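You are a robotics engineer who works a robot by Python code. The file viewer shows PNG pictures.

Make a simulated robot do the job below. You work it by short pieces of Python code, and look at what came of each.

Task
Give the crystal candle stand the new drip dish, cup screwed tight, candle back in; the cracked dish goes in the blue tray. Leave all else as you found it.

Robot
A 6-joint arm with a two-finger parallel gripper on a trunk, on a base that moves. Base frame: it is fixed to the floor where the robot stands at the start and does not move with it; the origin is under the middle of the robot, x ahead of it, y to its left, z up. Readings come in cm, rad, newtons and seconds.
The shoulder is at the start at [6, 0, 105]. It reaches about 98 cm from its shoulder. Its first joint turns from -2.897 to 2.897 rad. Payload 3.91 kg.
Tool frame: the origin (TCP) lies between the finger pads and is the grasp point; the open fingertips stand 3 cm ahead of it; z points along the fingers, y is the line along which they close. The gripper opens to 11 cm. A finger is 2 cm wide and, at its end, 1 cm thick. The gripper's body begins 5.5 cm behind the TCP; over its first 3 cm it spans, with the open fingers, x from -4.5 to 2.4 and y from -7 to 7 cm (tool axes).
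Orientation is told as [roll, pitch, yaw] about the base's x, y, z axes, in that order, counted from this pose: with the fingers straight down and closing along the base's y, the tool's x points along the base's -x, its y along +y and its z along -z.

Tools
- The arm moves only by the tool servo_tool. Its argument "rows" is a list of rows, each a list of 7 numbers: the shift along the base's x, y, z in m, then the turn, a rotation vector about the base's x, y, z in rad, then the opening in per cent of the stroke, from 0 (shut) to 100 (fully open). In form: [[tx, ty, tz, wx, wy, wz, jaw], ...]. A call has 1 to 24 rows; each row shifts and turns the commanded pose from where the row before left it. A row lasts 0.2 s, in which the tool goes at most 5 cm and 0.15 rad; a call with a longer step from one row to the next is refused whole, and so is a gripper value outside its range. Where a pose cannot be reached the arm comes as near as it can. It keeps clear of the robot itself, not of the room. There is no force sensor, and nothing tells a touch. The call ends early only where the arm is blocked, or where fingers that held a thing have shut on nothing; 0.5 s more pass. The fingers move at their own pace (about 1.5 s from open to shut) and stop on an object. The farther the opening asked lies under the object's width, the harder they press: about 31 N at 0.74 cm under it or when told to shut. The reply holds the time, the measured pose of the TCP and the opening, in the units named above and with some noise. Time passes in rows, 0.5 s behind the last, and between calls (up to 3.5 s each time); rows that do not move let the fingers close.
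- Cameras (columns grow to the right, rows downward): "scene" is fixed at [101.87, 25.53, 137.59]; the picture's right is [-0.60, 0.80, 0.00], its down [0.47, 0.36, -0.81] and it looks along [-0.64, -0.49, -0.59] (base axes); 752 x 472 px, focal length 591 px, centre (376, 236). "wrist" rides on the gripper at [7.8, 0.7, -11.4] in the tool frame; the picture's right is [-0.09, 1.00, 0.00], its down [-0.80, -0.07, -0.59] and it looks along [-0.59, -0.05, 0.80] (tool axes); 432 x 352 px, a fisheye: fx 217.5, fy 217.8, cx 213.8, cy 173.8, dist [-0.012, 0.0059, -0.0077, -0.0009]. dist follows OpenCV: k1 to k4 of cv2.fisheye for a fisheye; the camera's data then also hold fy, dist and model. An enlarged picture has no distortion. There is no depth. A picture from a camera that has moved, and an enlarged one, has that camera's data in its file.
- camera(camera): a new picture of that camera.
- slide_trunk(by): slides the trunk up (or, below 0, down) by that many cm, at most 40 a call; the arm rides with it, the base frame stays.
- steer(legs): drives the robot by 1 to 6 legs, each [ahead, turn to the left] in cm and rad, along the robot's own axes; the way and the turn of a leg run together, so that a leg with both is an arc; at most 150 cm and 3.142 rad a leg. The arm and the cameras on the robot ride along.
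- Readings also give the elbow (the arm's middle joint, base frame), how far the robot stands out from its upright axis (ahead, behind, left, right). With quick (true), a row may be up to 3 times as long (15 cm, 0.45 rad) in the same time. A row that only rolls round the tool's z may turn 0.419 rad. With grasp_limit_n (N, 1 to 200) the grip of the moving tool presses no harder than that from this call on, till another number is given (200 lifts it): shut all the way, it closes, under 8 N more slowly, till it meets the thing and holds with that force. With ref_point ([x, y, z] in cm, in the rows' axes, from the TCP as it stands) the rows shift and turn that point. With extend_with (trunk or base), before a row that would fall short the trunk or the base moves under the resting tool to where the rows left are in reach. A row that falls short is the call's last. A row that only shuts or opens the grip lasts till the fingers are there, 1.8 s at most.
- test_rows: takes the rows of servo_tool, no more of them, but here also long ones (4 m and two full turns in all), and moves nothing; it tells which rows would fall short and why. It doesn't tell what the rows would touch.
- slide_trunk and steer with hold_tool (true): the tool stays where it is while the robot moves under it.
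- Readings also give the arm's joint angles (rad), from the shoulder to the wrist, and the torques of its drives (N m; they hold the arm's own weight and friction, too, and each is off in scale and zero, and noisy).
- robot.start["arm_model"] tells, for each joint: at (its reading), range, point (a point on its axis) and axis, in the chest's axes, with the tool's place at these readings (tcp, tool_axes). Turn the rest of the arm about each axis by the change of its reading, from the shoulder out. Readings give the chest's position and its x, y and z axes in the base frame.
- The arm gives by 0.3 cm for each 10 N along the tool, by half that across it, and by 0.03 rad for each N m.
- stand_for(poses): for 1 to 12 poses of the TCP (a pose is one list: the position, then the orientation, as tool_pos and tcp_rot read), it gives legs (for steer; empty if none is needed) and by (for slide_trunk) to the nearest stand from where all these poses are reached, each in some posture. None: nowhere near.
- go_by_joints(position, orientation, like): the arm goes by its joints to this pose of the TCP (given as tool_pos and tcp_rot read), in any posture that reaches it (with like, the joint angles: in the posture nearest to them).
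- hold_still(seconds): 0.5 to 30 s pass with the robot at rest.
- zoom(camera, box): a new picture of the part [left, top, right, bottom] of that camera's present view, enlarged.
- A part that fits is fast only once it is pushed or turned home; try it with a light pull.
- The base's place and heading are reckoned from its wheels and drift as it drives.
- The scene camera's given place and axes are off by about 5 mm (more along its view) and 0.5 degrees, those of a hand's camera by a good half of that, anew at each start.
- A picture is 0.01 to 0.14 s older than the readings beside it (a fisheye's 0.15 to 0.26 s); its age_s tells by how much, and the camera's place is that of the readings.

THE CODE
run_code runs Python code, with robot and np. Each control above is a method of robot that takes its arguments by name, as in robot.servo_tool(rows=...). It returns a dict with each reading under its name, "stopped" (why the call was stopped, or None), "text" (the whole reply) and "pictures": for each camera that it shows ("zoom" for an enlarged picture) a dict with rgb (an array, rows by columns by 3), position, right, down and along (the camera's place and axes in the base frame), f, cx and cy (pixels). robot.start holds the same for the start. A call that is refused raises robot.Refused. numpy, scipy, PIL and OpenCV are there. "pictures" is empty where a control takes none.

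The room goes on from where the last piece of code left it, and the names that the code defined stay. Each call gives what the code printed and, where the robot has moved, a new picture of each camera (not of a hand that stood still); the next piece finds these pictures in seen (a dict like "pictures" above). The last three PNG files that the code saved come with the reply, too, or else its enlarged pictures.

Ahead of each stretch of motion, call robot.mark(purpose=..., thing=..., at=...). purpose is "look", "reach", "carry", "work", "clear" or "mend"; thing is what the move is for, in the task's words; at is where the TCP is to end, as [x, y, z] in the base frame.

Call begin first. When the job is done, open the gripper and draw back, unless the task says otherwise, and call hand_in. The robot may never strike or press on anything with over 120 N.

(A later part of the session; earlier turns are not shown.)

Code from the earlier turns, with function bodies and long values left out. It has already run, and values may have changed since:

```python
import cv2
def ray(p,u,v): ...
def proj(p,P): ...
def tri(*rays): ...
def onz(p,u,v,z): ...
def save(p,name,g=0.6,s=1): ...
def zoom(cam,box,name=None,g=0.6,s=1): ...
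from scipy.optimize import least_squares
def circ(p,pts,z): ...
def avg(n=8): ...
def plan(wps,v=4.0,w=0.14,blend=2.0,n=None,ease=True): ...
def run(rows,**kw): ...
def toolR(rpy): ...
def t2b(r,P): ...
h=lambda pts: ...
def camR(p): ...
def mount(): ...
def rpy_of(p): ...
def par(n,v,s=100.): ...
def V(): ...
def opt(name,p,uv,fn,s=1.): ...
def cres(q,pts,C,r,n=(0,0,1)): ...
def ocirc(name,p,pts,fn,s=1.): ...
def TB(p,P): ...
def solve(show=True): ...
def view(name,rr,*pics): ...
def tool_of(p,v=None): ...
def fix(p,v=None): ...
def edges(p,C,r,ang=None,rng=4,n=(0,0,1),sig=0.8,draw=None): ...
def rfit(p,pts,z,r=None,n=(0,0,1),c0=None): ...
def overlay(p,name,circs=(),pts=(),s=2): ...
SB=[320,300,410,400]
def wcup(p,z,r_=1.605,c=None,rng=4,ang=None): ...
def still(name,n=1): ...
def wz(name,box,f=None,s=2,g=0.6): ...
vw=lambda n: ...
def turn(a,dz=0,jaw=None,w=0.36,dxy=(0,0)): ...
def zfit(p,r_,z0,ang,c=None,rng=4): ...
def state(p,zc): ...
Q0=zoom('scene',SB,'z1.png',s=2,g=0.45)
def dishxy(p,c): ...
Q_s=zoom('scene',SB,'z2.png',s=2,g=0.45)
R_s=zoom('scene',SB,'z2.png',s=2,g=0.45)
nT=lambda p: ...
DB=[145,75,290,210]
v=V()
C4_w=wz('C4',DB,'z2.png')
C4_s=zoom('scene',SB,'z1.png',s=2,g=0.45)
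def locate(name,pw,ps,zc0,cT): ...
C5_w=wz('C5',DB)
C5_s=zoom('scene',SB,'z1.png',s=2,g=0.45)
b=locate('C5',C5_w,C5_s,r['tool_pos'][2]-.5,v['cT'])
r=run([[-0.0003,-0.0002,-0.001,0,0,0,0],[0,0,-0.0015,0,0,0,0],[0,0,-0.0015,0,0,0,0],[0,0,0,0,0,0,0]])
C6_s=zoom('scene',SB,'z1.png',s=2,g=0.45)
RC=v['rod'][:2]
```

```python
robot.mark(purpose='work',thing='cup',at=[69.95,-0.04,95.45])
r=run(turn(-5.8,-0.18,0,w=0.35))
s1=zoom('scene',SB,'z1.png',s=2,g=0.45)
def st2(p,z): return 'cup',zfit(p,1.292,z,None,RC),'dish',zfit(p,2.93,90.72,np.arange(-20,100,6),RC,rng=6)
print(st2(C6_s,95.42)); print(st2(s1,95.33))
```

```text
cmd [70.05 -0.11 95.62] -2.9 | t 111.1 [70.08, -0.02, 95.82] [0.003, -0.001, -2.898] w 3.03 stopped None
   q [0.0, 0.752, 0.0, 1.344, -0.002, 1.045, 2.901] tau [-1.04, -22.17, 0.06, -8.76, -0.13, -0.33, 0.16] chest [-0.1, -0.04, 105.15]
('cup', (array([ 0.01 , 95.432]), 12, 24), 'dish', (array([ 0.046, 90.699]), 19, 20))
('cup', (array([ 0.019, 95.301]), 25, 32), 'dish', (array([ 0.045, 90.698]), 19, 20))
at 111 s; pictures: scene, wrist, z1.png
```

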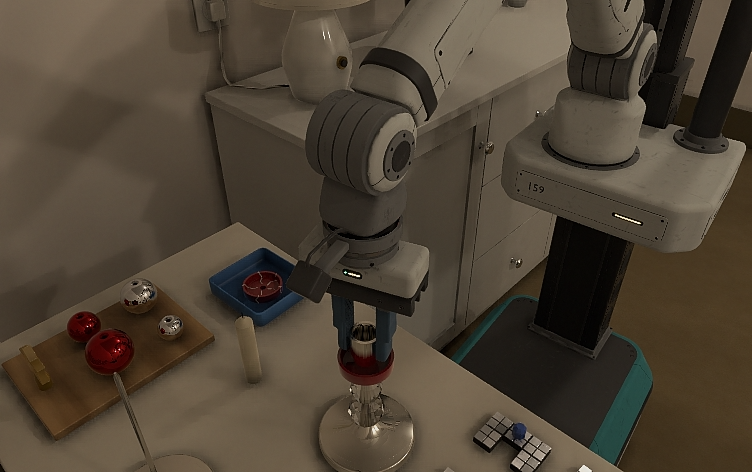

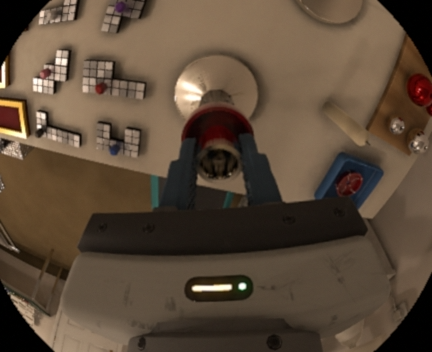

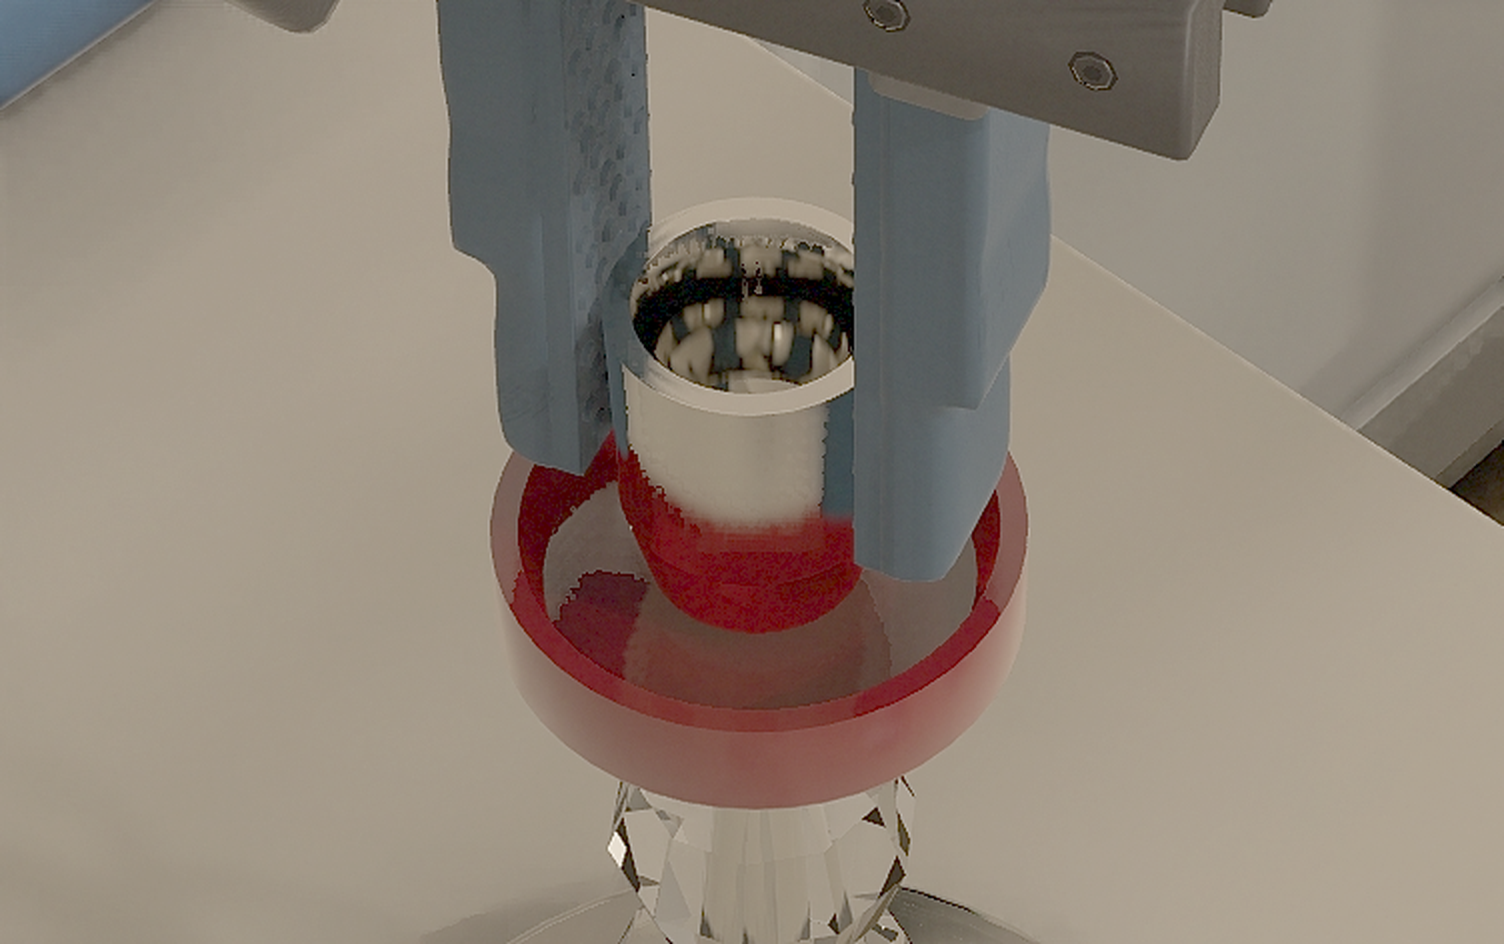

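```python
zc_=95.30
for k in range(2):
    r=run([[0,0,0,0,0,0,38]]+turn(5.8,0.06 if k==0 else 0.03,38,w=0.41))
    s2=zoom('scene',SB); a=st2(s2,zc_); print('open',a)
    assert abs(a[3][0][0]-0.045)<0.1 and a[3][1]>12
    r=run([[0,0,0,0,0,0,0],[0,0,0,0,0,0,0]]+turn(-5.8,-0.15,0,w=0.38))
    zc_-=0.115
    s2=zoom('scene',SB,'z1.png',s=2,g=0.45); a=st2(s2,zc_); print(a)
    assert abs(a[1][0][1]-zc_)<0.05
```

```text
cmd [70.05 -0.11 95.68] 2.9 | t 115.4 [69.99, -0.18, 95.71] [-0.006, 0.002, 2.901] w 4.14 stopped None
   q [0.003, 0.752, 0.0, 1.349, 0.005, 1.038, -2.908] tau [-2.0, -23.96, 0.05, -9.67, -0.19, -0.13, 0.15] chest [-0.08, -0.04, 105.15]
open ('cup', (array([ 0.008, 95.306]), 17, 26), 'dish', (array([ 0.046, 90.698]), 18, 20))
cmd [70.05 -0.11 95.53] -2.9 | t 120.0 [70.04, -0.12, 95.61] [-0.004, -0.002, -2.899] w 2.92 stopped None
   q [0.002, 0.754, 0.0, 1.347, 0.003, 1.04, 2.894] tau [0.09, -22.48, 0.11, -7.82, -0.36, 0.12, 0.03] chest [-0.08, -0.02, 105.16]
('cup', (array([ 0.018, 95.188]), 24, 31), 'dish', (array([ 0.044, 90.701]), 20, 20))
cmd [70.05 -0.11 95.56] 2.9 | t 124.3 [70.02, -0.02, 95.5] [0.001, 0.0, 2.9] w 4.14 stopped None
   q [0.0, 0.756, 0.0, 1.347, -0.002, 1.038, -2.899] tau [-1.09, -23.63, 0.08, -9.93, -0.15, -0.15, 0.12] chest [-0.07, -0.04, 105.15]
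open ('cup', (array([ 0.009, 95.191]), 18, 23), 'dish', (array([ 0.043, 90.7  ]), 20, 20))
cmd [70.05 -0.11 95.41] -2.9 | t 128.7 [69.97, -0.04, 95.45] [0.003, -0.002, -2.904] w 3.0 stopped None
   q [0.0, 0.757, 0.0, 1.347, -0.002, 1.038, 2.904] tau [-1.12, -22.93, 0.08, -8.73, -0.08, -0.5, 0.1] chest [-0.11, -0.04, 105.16]
('cup', (array([ 0.014, 95.071]), 25, 32), 'dish', (array([ 0.047, 90.683]), 19, 20))
at 129 s; pictures: scene, wrist, z1.png
```

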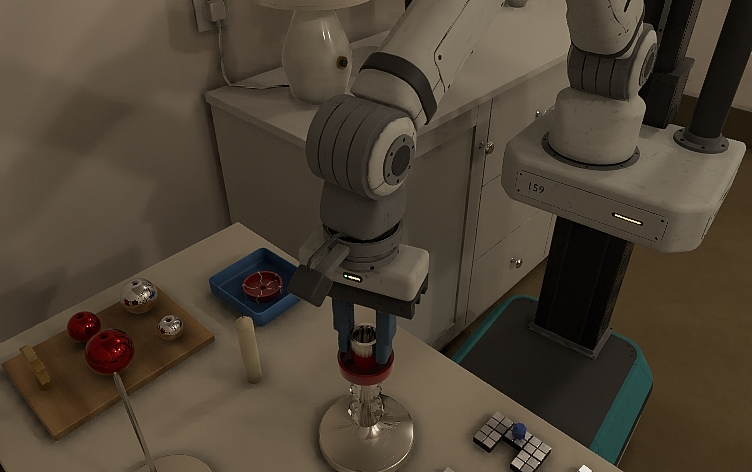

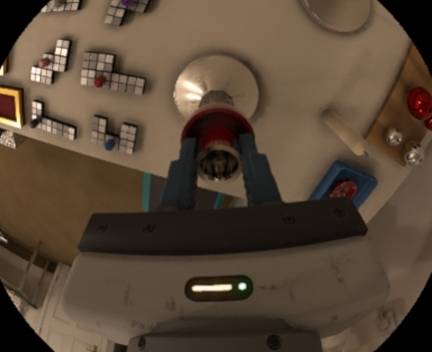

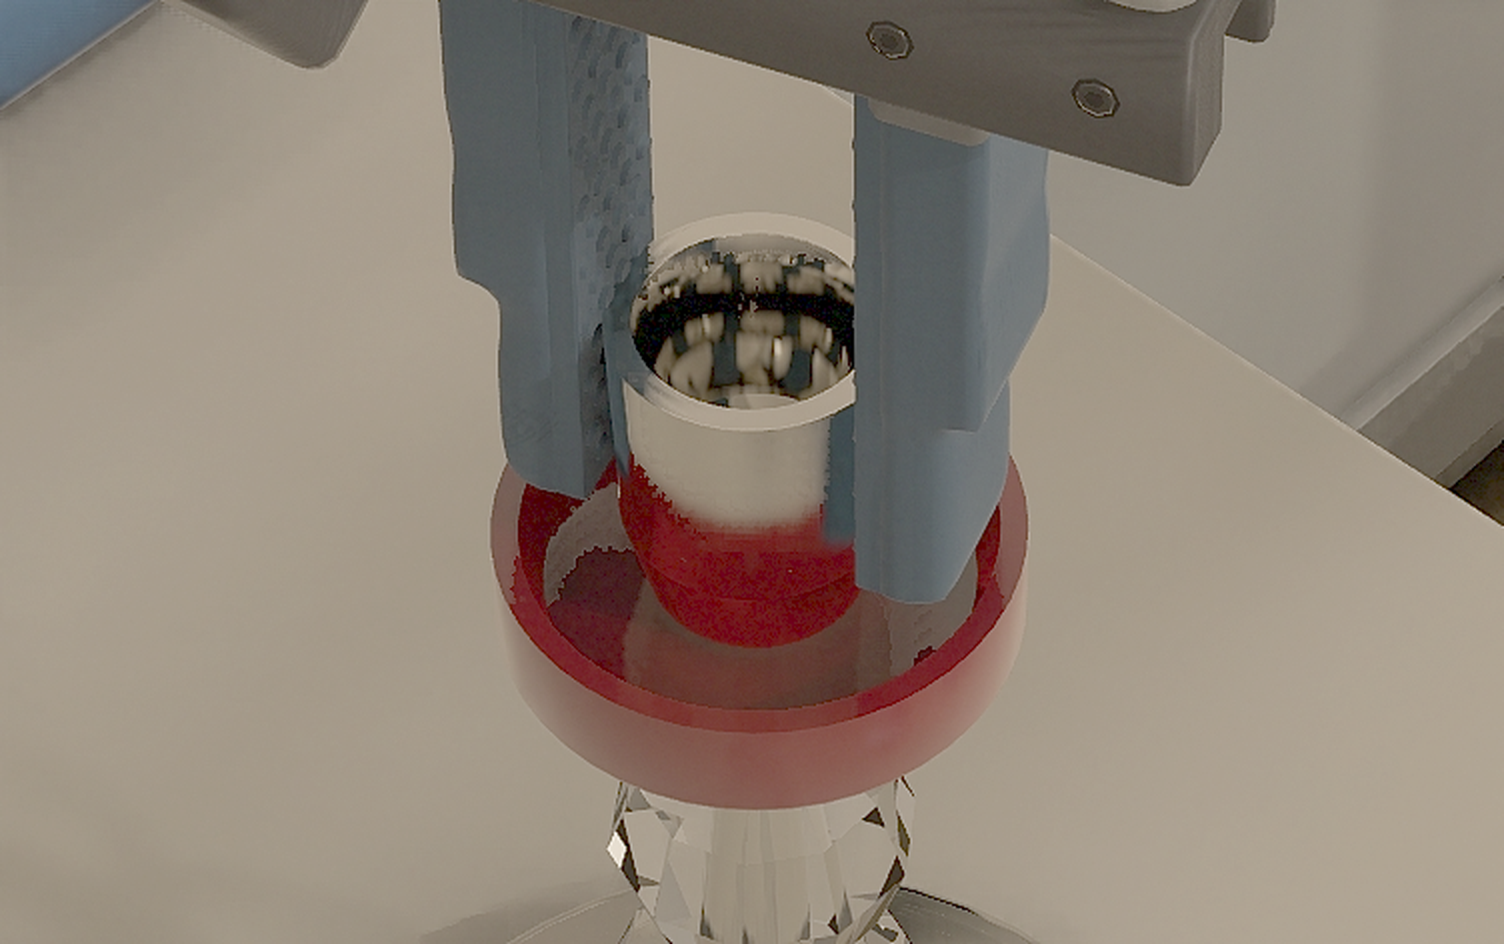

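```python
print('Q0',st2(Q0,95.25))
r=run([[0,0,0,0,0,0,38]]+turn(5.8,0.03,38,w=0.41))
BB=[335,375,400,435]
b0=zoom('scene',BB)
r=run([[0,0,0,0,0,0,0],[0,0,0,0,0,0,0]]+turn(-5.8,-0.13,0,w=0.38))
zc_-=0.115
s2=zoom('scene',SB,'z1.png',s=2,g=0.45); a=st2(s2,zc_); print(a)
b1=zoom('scene',BB,'z2.png',g=0.5)
```

```text
Q0 ('cup', (array([ 0.005, 95.27 ]), 32, 35), 'dish', (array([ 0.015, 90.669]), 18, 19))
cmd [70.05 -0.11 95.44] 2.9 | t 132.7 [69.95, -0.13, 95.41] [0.0, -0.003, 2.9] w 4.18 stopped None
   q [0.002, 0.759, 0.0, 1.346, 0.0, 1.038, -2.902] tau [-1.25, -24.07, 0.09, -9.84, -0.11, -0.2, 0.15] chest [-0.07, -0.03, 105.15]
cmd [70.05 -0.11 95.31] -2.9 | t 137.4 [70.04, -0.03, 95.17] [0.001, -0.002, -2.905] w 3.1 stopped None
   q [0.0, 0.761, 0.0, 1.347, 0.0, 1.035, 2.904] tau [-1.19, -25.8, 0.1, -10.94, -0.02, -0.66, 0.14] chest [-0.07, -0.04, 105.15]
('cup', (array([ 0.02, 94.94]), 24, 31), 'dish', (array([ 0.054, 90.67 ]), 19, 20))
at 137 s; pictures: scene, wrist, z1.png, z2.png
```

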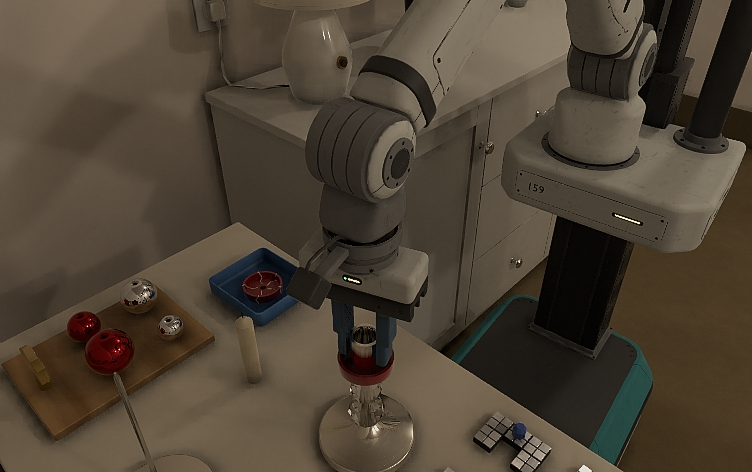

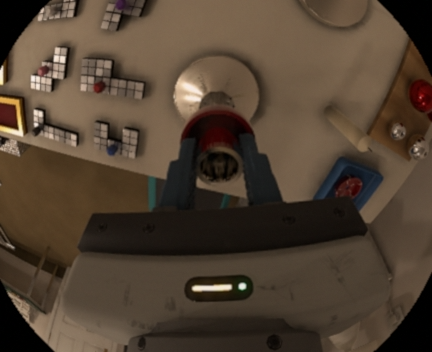

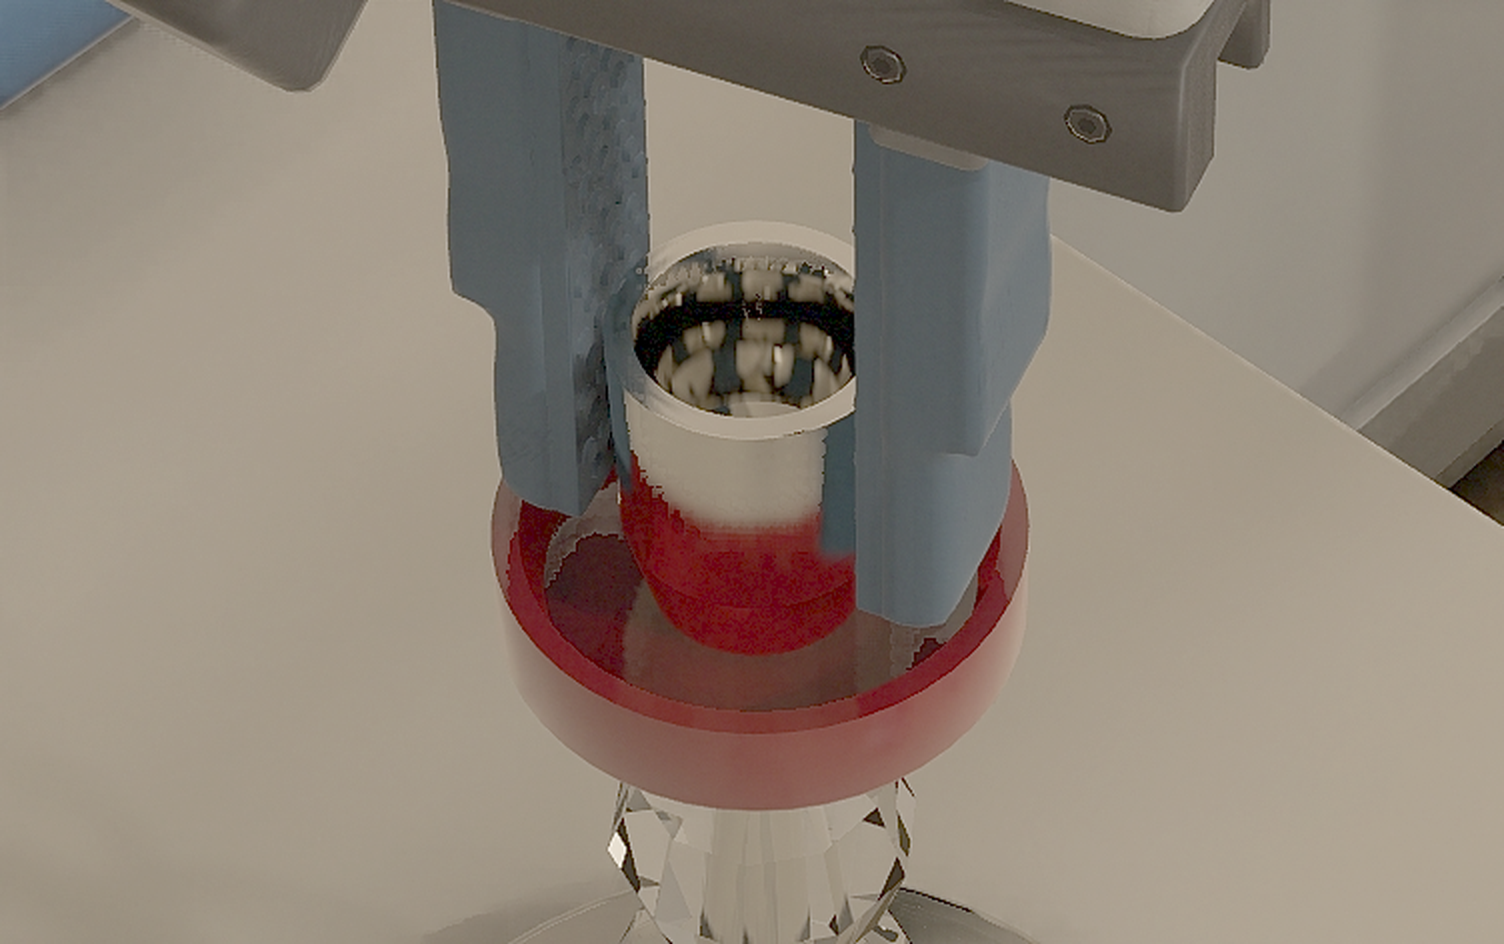

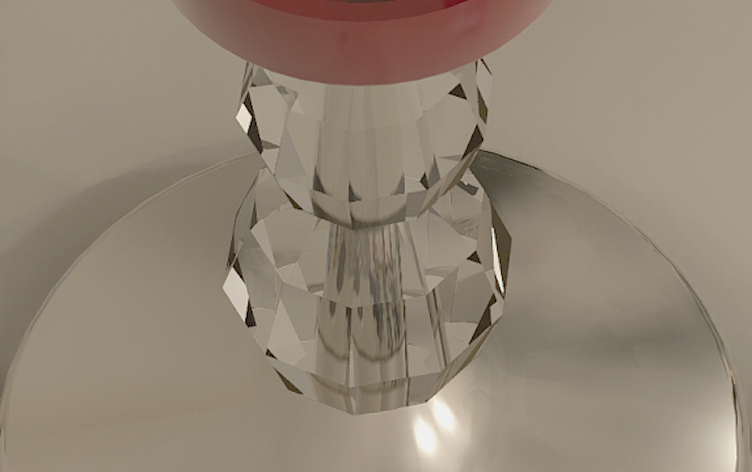

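```python
def bshift(a,b):
    g=lambda p:cv2.cvtColor(p['rgb'],cv2.COLOR_RGB2GRAY).astype(np.float32)
    out=[]
    for (x0,y0,x1,y1) in ((325,380,400,420),(305,170,400,230)):
        t=g(a)[y0:y1,x0:x1]; m=cv2.matchTemplate(g(b)[y0-8:y1+8,x0-25:x1+25],t,cv2.TM_CCOEFF_NORMED)
        _,mx,_,l=cv2.minMaxLoc(m); out.append((l[0]-25,l[1]-8,round(mx,2)))
    return out
print(bshift(b0,b1))
r=run([[0,0,0,0,0,0,38]]+turn(3.9,0.0,38,w=0.41))
b2=zoom('scene',BB); s2=zoom('scene',SB); print(st2(s2,94.95),bshift(b1,b2))
r=run([[0,0,0,0,0,0,0],[0,0,0,0,0,0,0]]+turn(-1.7,-0.12,0,w=0.3))
for k in range(8):
    b3=zoom('scene',BB,'z2.png',g=0.5); s2=zoom('scene',SB,'z1.png',s=2,g=0.45); sh=bshift(b2,b3); print(st2(s2,94.91),sh)
    if abs(sh[0][0])>=2 or sh[0][2]<0.85 or r['joint torques'][6]>0.22: break
    r=run([[0,0,0,0,0,-0.1,0],[0,0,0,0,0,-0.1,0]])
```

```text
[(0, 1, 0.98), (0, 0, 0.98)]
cmd [70.05 -0.11 95.31] 1.0 | t 140.8 [69.83, -0.09, 95.27] [-0.001, -0.002, 0.998] w 4.19 stopped None
   q [0.0, 0.757, 0.0, 1.353, 0.0, 1.033, -0.998] tau [-1.07, -23.63, 0.14, -10.0, -0.15, -0.15, 0.04] chest [-0.08, -0.04, 105.15]
('cup', (array([ 0.022, 94.944]), 28, 35), 'dish', (array([ 0.053, 90.672]), 20, 20)) [(0, 0, 1.0), (0, 0, 1.0)]
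cmd [70.05 -0.11 95.19] -0.7 | t 143.4 [69.96, -0.08, 95.21] [0.002, -0.001, -0.701] w 3.07 stopped None
   q [0.002, 0.757, 0.0, 1.353, 0.002, 1.03, 0.702] tau [-0.93, -23.84, 0.09, -9.59, -0.16, -0.38, 0.08] chest [-0.09, -0.03, 105.15]
('cup', (array([ 0.02 , 94.906]), 7, 11), 'dish', (array([ 0.048, 90.672]), 20, 20)) [(0, 0, 1.0), (0, 0, 1.0)]
cmd [70.05 -0.11 95.19] -0.9 | t 144.1 [69.95, -0.09, 95.21] [0.003, 0.001, -0.899] w 3.07 stopped None
   q [0.002, 0.757, 0.0, 1.353, 0.002, 1.03, 0.895] tau [-1.09, -24.11, 0.09, -9.44, -0.06, -0.52, 0.19] chest [-0.09, -0.04, 105.15]
('cup', (array([ 0.022, 94.901]), 10, 13), 'dish', (array([ 0.048, 90.67 ]), 20, 20)) [(0, 0, 1.0), (0, 0, 1.0)]
cmd [70.05 -0.11 95.19] -1.1 | t 144.8 [69.95, -0.09, 95.21] [0.002, 0.002, -1.098] w 3.07 stopped None
   q [0.002, 0.757, 0.0, 1.354, 0.002, 1.028, 1.096] tau [-1.06, -24.03, 0.17, -9.55, -0.12, -0.43, 0.23] chest [-0.09, -0.04, 105.15]
('cup', (array([ 0.003, 94.84 ]), 7, 11), 'dish', (array([ 0.049, 90.667]), 19, 20)) [(0, 0, 1.0), (0, 0, 1.0)]
at 145 s; pictures: scene, wrist, z2.png, z1.png
```

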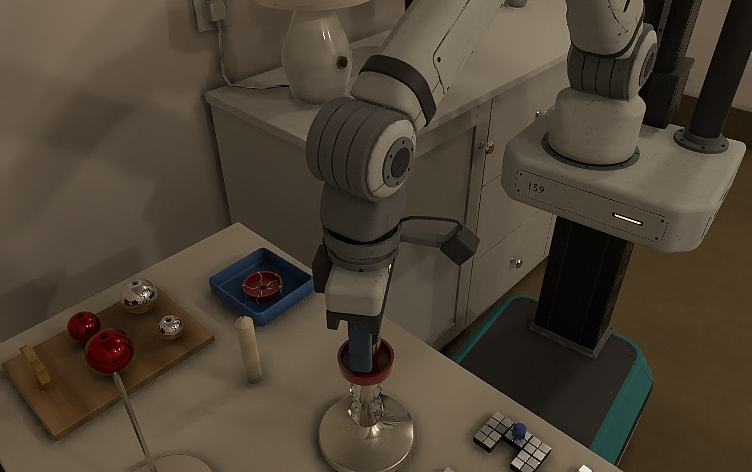

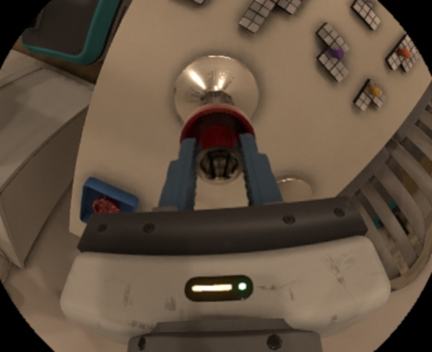

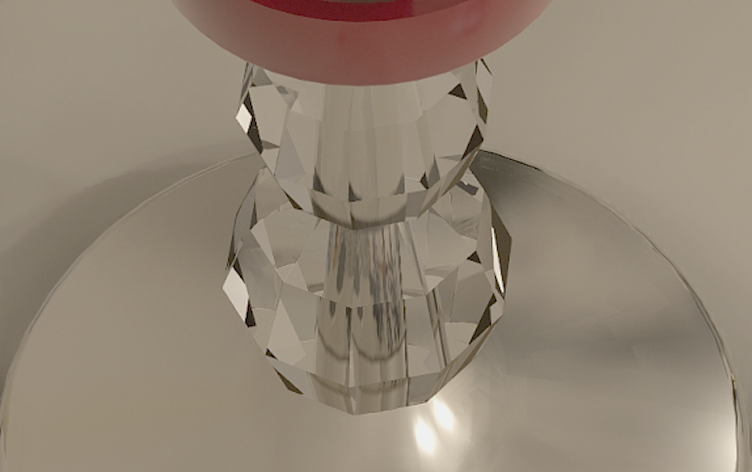

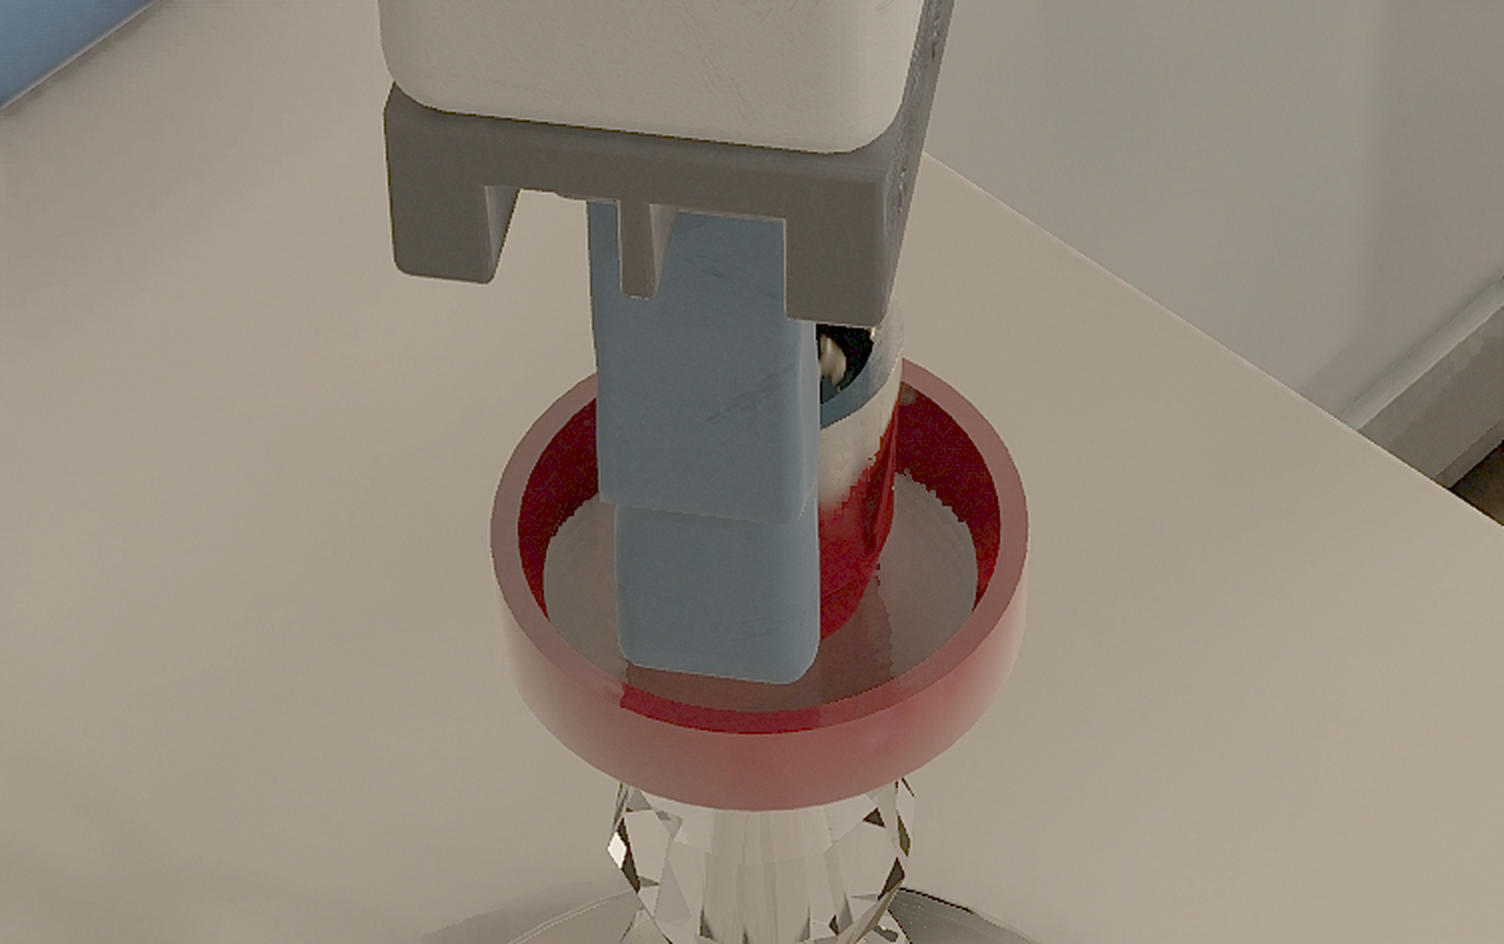

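```python
for k in range(5):
    r=run([[0,0,0,0,0,-0.06,0],[0,0,0,0,0,-0.06,0]])
    b3=zoom('scene',BB,'z2.png',g=0.5); s2=zoom('scene',SB,'z1.png',s=2,g=0.45); sh=bshift(b2,b3); print(st2(s2,94.89),sh)
    if abs(sh[0][0])>=2 or sh[0][2]<0.85 or r['joint torques'][6]>0.38: break
```

```text
cmd [70.05 -0.11 95.19] -1.22 | t 145.5 [69.94, -0.09, 95.21] [0.002, 0.0, -1.21] w 3.07 stopped None
   q [0.002, 0.757, 0.0, 1.354, 0.002, 1.028, 1.208] tau [-0.82, -23.64, 0.03, -9.72, 0.26, -0.37, 0.41] chest [-0.09, -0.04, 105.15]
('cup', (array([ 0.02 , 94.901]), 7, 14), 'dish', (array([ 0.048, 90.668]), 20, 20)) [(0, 0, 1.0), (0, 0, 1.0)]
at 145 s; pictures: scene, wrist, z2.png, z1.png
```

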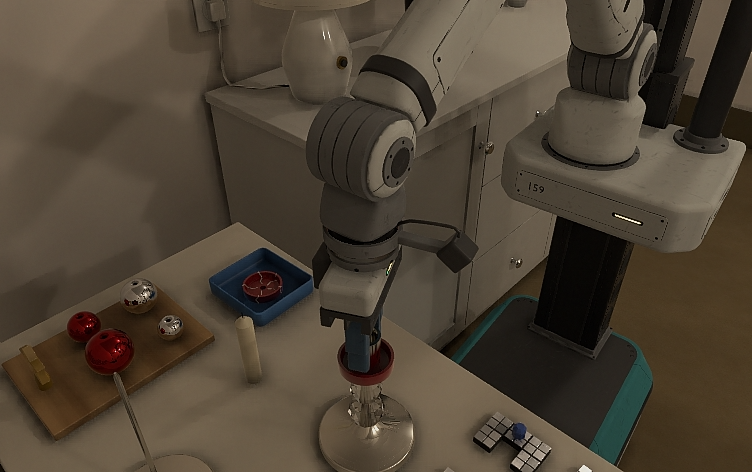

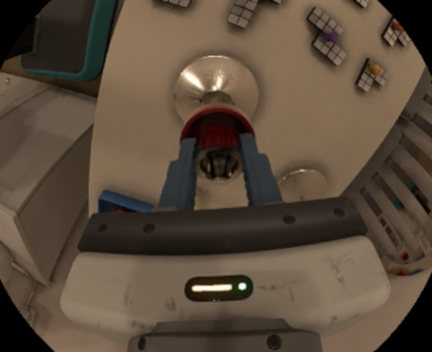

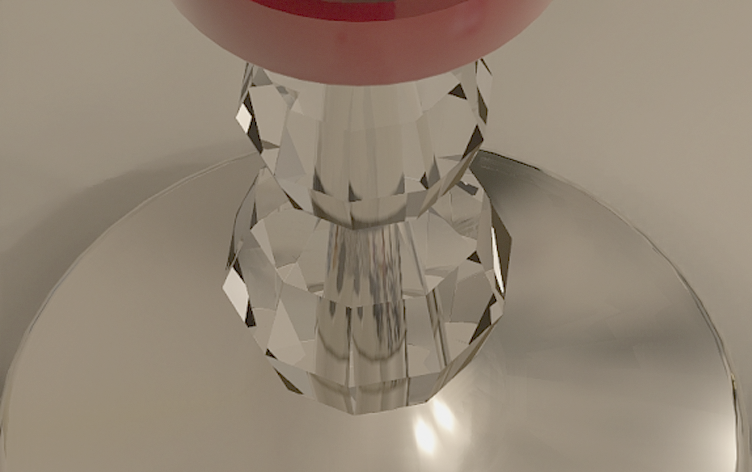

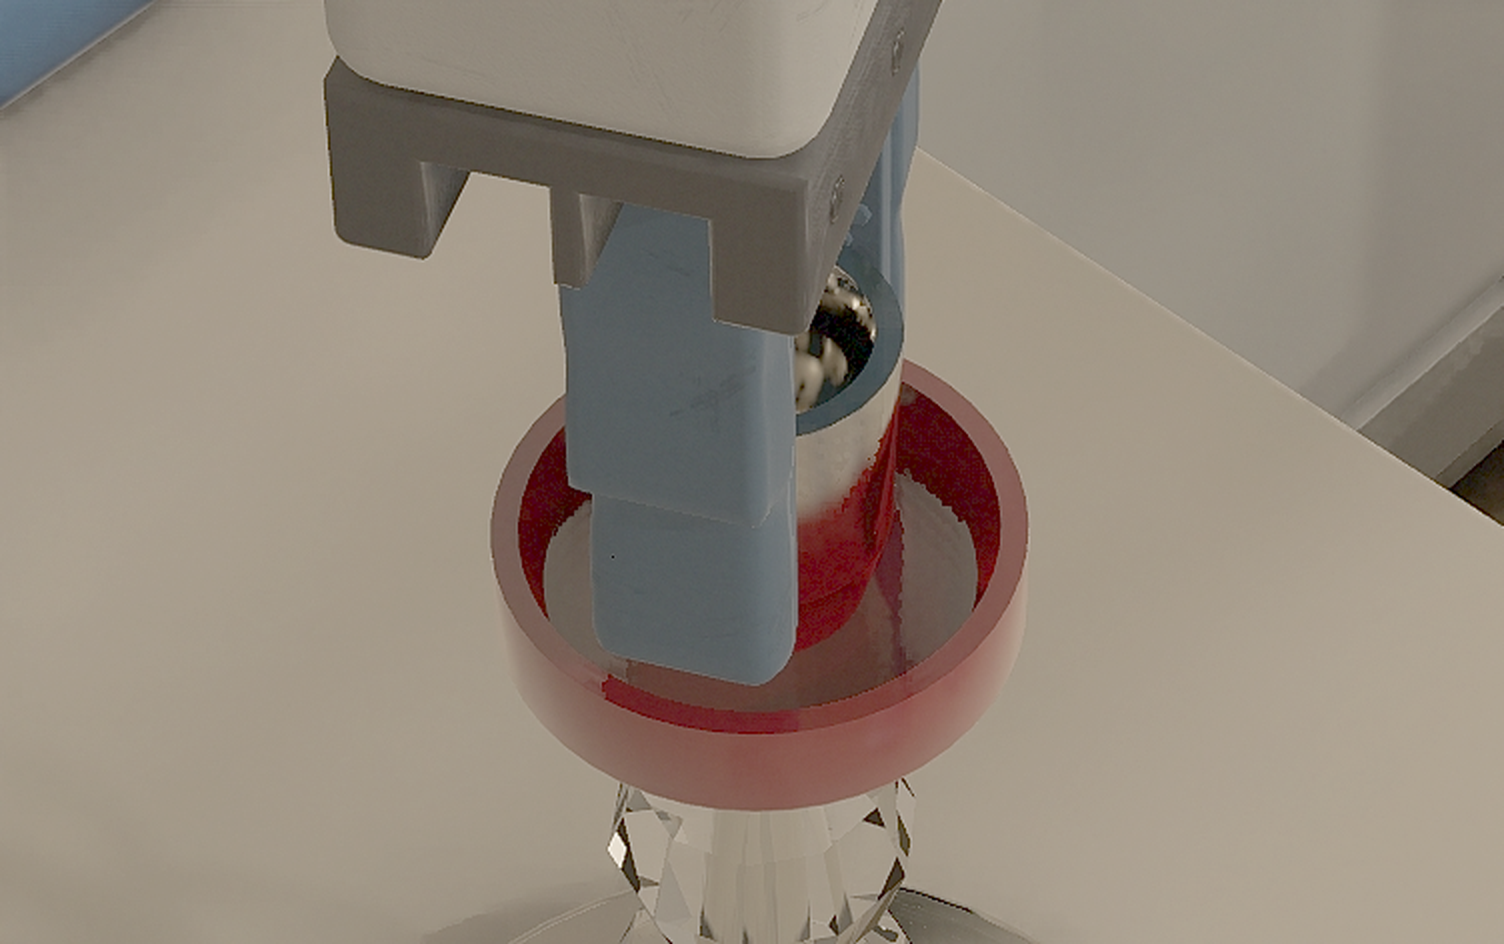

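```python
r=run([[0,0,0,0,0,-0.04,0],[0,0,0,0,0,-0.04,0]])
b3=zoom('scene',BB,'z2.png',g=0.5); s2=zoom('scene',SB,'z1.png',s=2,g=0.45); sh=bshift(b2,b3); print(st2(s2,94.89),sh)
```

```text
cmd [70.05 -0.11 95.19] -1.3 | t 146.1 [69.95, -0.1, 95.2] [0.003, -0.001, -1.286] w 3.1 stopped None
   q [0.002, 0.757, 0.0, 1.354, 0.002, 1.028, 1.286] tau [-1.09, -23.57, 0.05, -9.8, 0.13, -0.38, 0.36] chest [-0.09, -0.04, 105.15]
('cup', (array([ 0.028, 94.913]), 8, 15), 'dish', (array([ 0.051, 90.666]), 19, 20)) [(0, 0, 1.0), (0, 0, 1.0)]
at 146 s; pictures: scene, wrist, z2.png, z1.png
```

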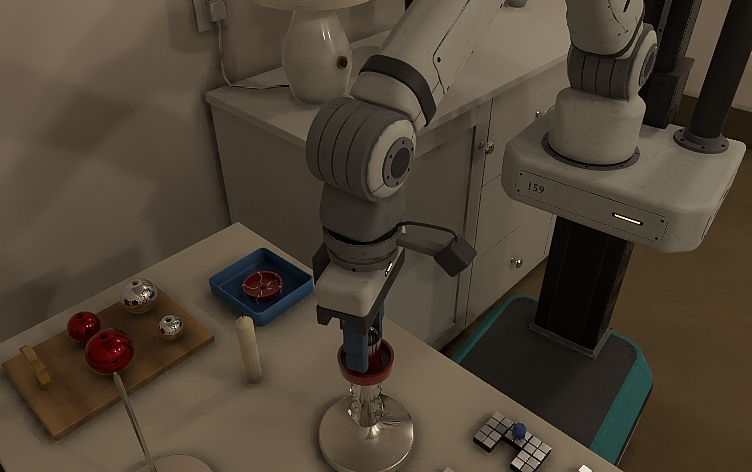

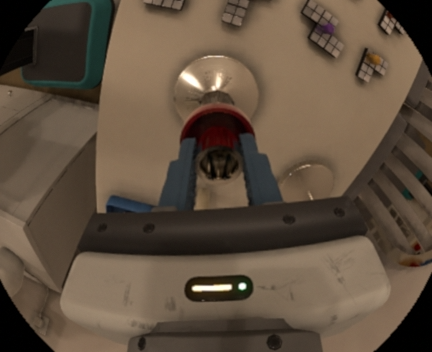

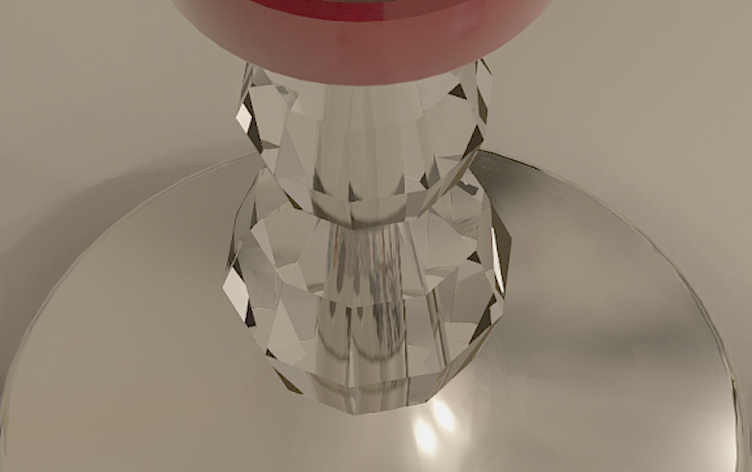

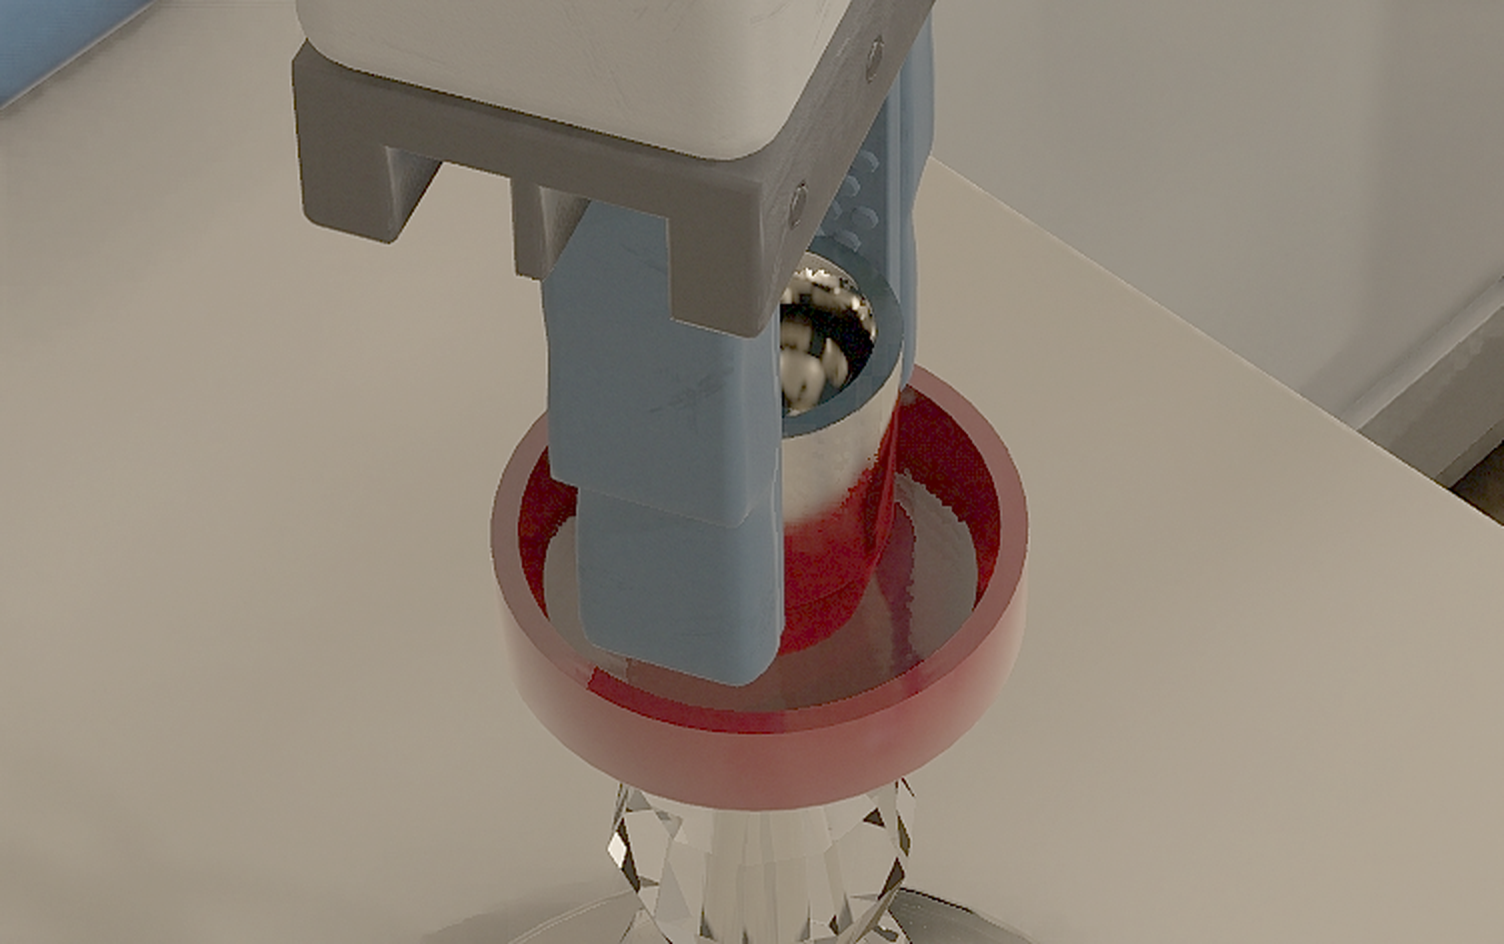

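```python
rr=still('T1')
RB=[187,131,251,195]
def polyphase(name,f=None):
    ps=[wz(name,RB,f) for _ in range(4)]; p=dict(ps[0]); p['rgb']=np.mean([a['rgb'] for a in ps],0)
    out=[]
    for r0 in (1.292,1.605):
        c=np.array(RC); z=94.93
        for rng in (14,6,3):
            e=edges(p,[*c,z],r0,np.arange(0,360,1.),rng=rng,sig=1.0); x,ok=rfit(p,e,z); c=x[:2]; r0=x[2]
        q=fix(p); P=np.array([onz(q,u,w,z)[:2] for u,w in e])-c
        a=np.arctan2(P[:,1],P[:,0]); d=np.hypot(*P.T)-r0; m=np.abs(d)<0.015; a=a[m]; d=d[m]
        A=np.c_[np.ones(len(a)),*[g(k*a) for k in (1,2,3) for g in (np.cos,np.sin)]]; d=d-A@np.linalg.lstsq(A,d,rcond=None)[0]
        sp={n:np.mean(d*np.exp(1j*n*a))*2 for n in range(10,70)}
        top=sorted(sp,key=lambda n:-abs(sp[n]))[:3]
        print(round(r0,3),m.sum(),[(n,round(abs(sp[n]),4),round(np.angle(sp[n])/n,4)) for n in top]); out.append(sp)
    return out
ph1=polyphase('T1','z1.png')
```

```text
still 146.6 [69.94 -0.1  95.2 ] [ 0.001 -0.001 -1.292] 3.09 [-1.27, -24.15, 0.15, -9.55, 0.11, -0.5, 0.43]
1.294 283 [(12, np.float64(0.002), np.float64(0.2474)), (19, np.float64(0.002), np.float64(0.0964)), (18, np.float64(0.0016), np.float64(0.0506))]
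1.607 249 [(18, np.float64(0.0019), np.float64(-0.1003)), (16, np.float64(0.0018), np.float64(-0.1197)), (15, np.float64(0.0017), np.float64(0.1856))]
at 147 s; pictures: scene, wrist, z1.png
```

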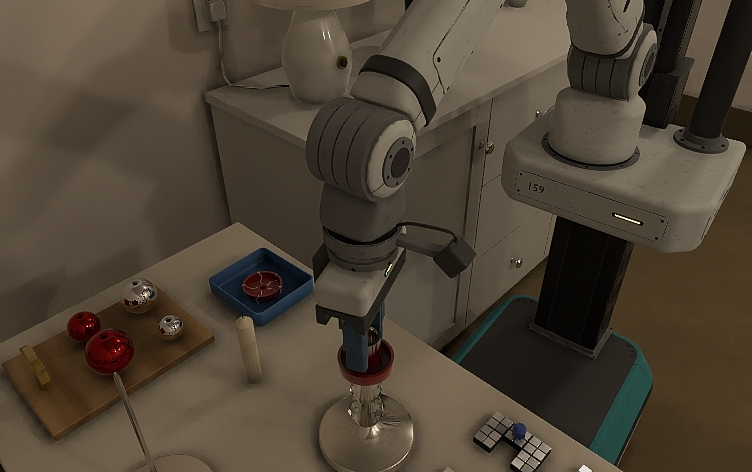

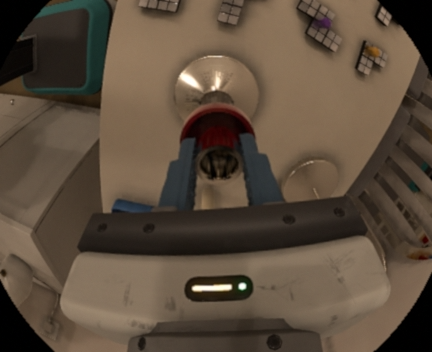

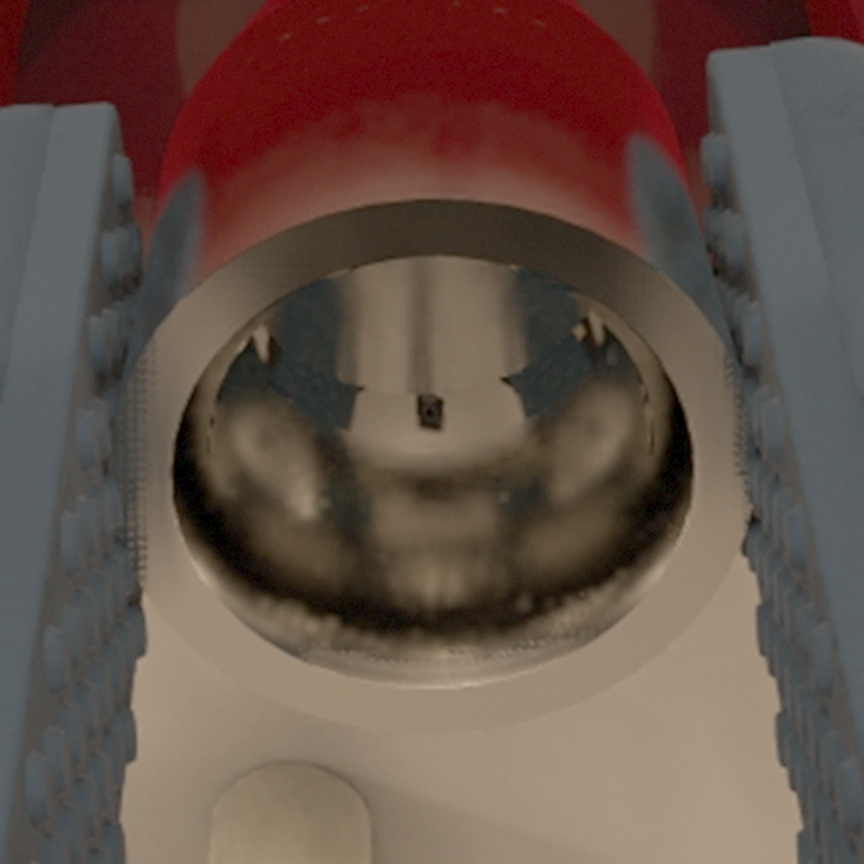

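```python
RB2=[195,115,243,163]
def avgz(name,box,n=6):
    ps=[wz(name,box) for _ in range(n)]; return np.mean([a['rgb'] for a in ps],0)
g0=avgz('T1',RB2)
r=run([[0,0,0,0,0,-0.03,0],[0,0,0,0,0,-0.03,0],[0,0,0,0,0,0,0],[0,0,0,0,0,0,0]])
g1=avgz('T1',RB2)
save({'rgb':np.concatenate([g0[80:260],g1[80:260]],0)},'z1.png',0.4,3)
b3=zoom('scene',BB,'z2.png',g=0.5); print(bshift(b2,b3))
```

```text
cmd [70.05 -0.11 95.19] -1.36 | t 147.4 [69.94, -0.11, 95.19] [0.001, -0.001, -1.353] w 3.09 stopped None
   q [0.002, 0.757, 0.0, 1.353, 0.0, 1.03, 1.349] tau [-1.05, -23.84, 0.04, -9.63, 0.12, -0.48, 0.43] chest [-0.09, -0.04, 105.15]
[(0, 0, 1.0), (0, 0, 1.0)]
at 147 s; pictures: scene, wrist, z1.png, z2.png
```

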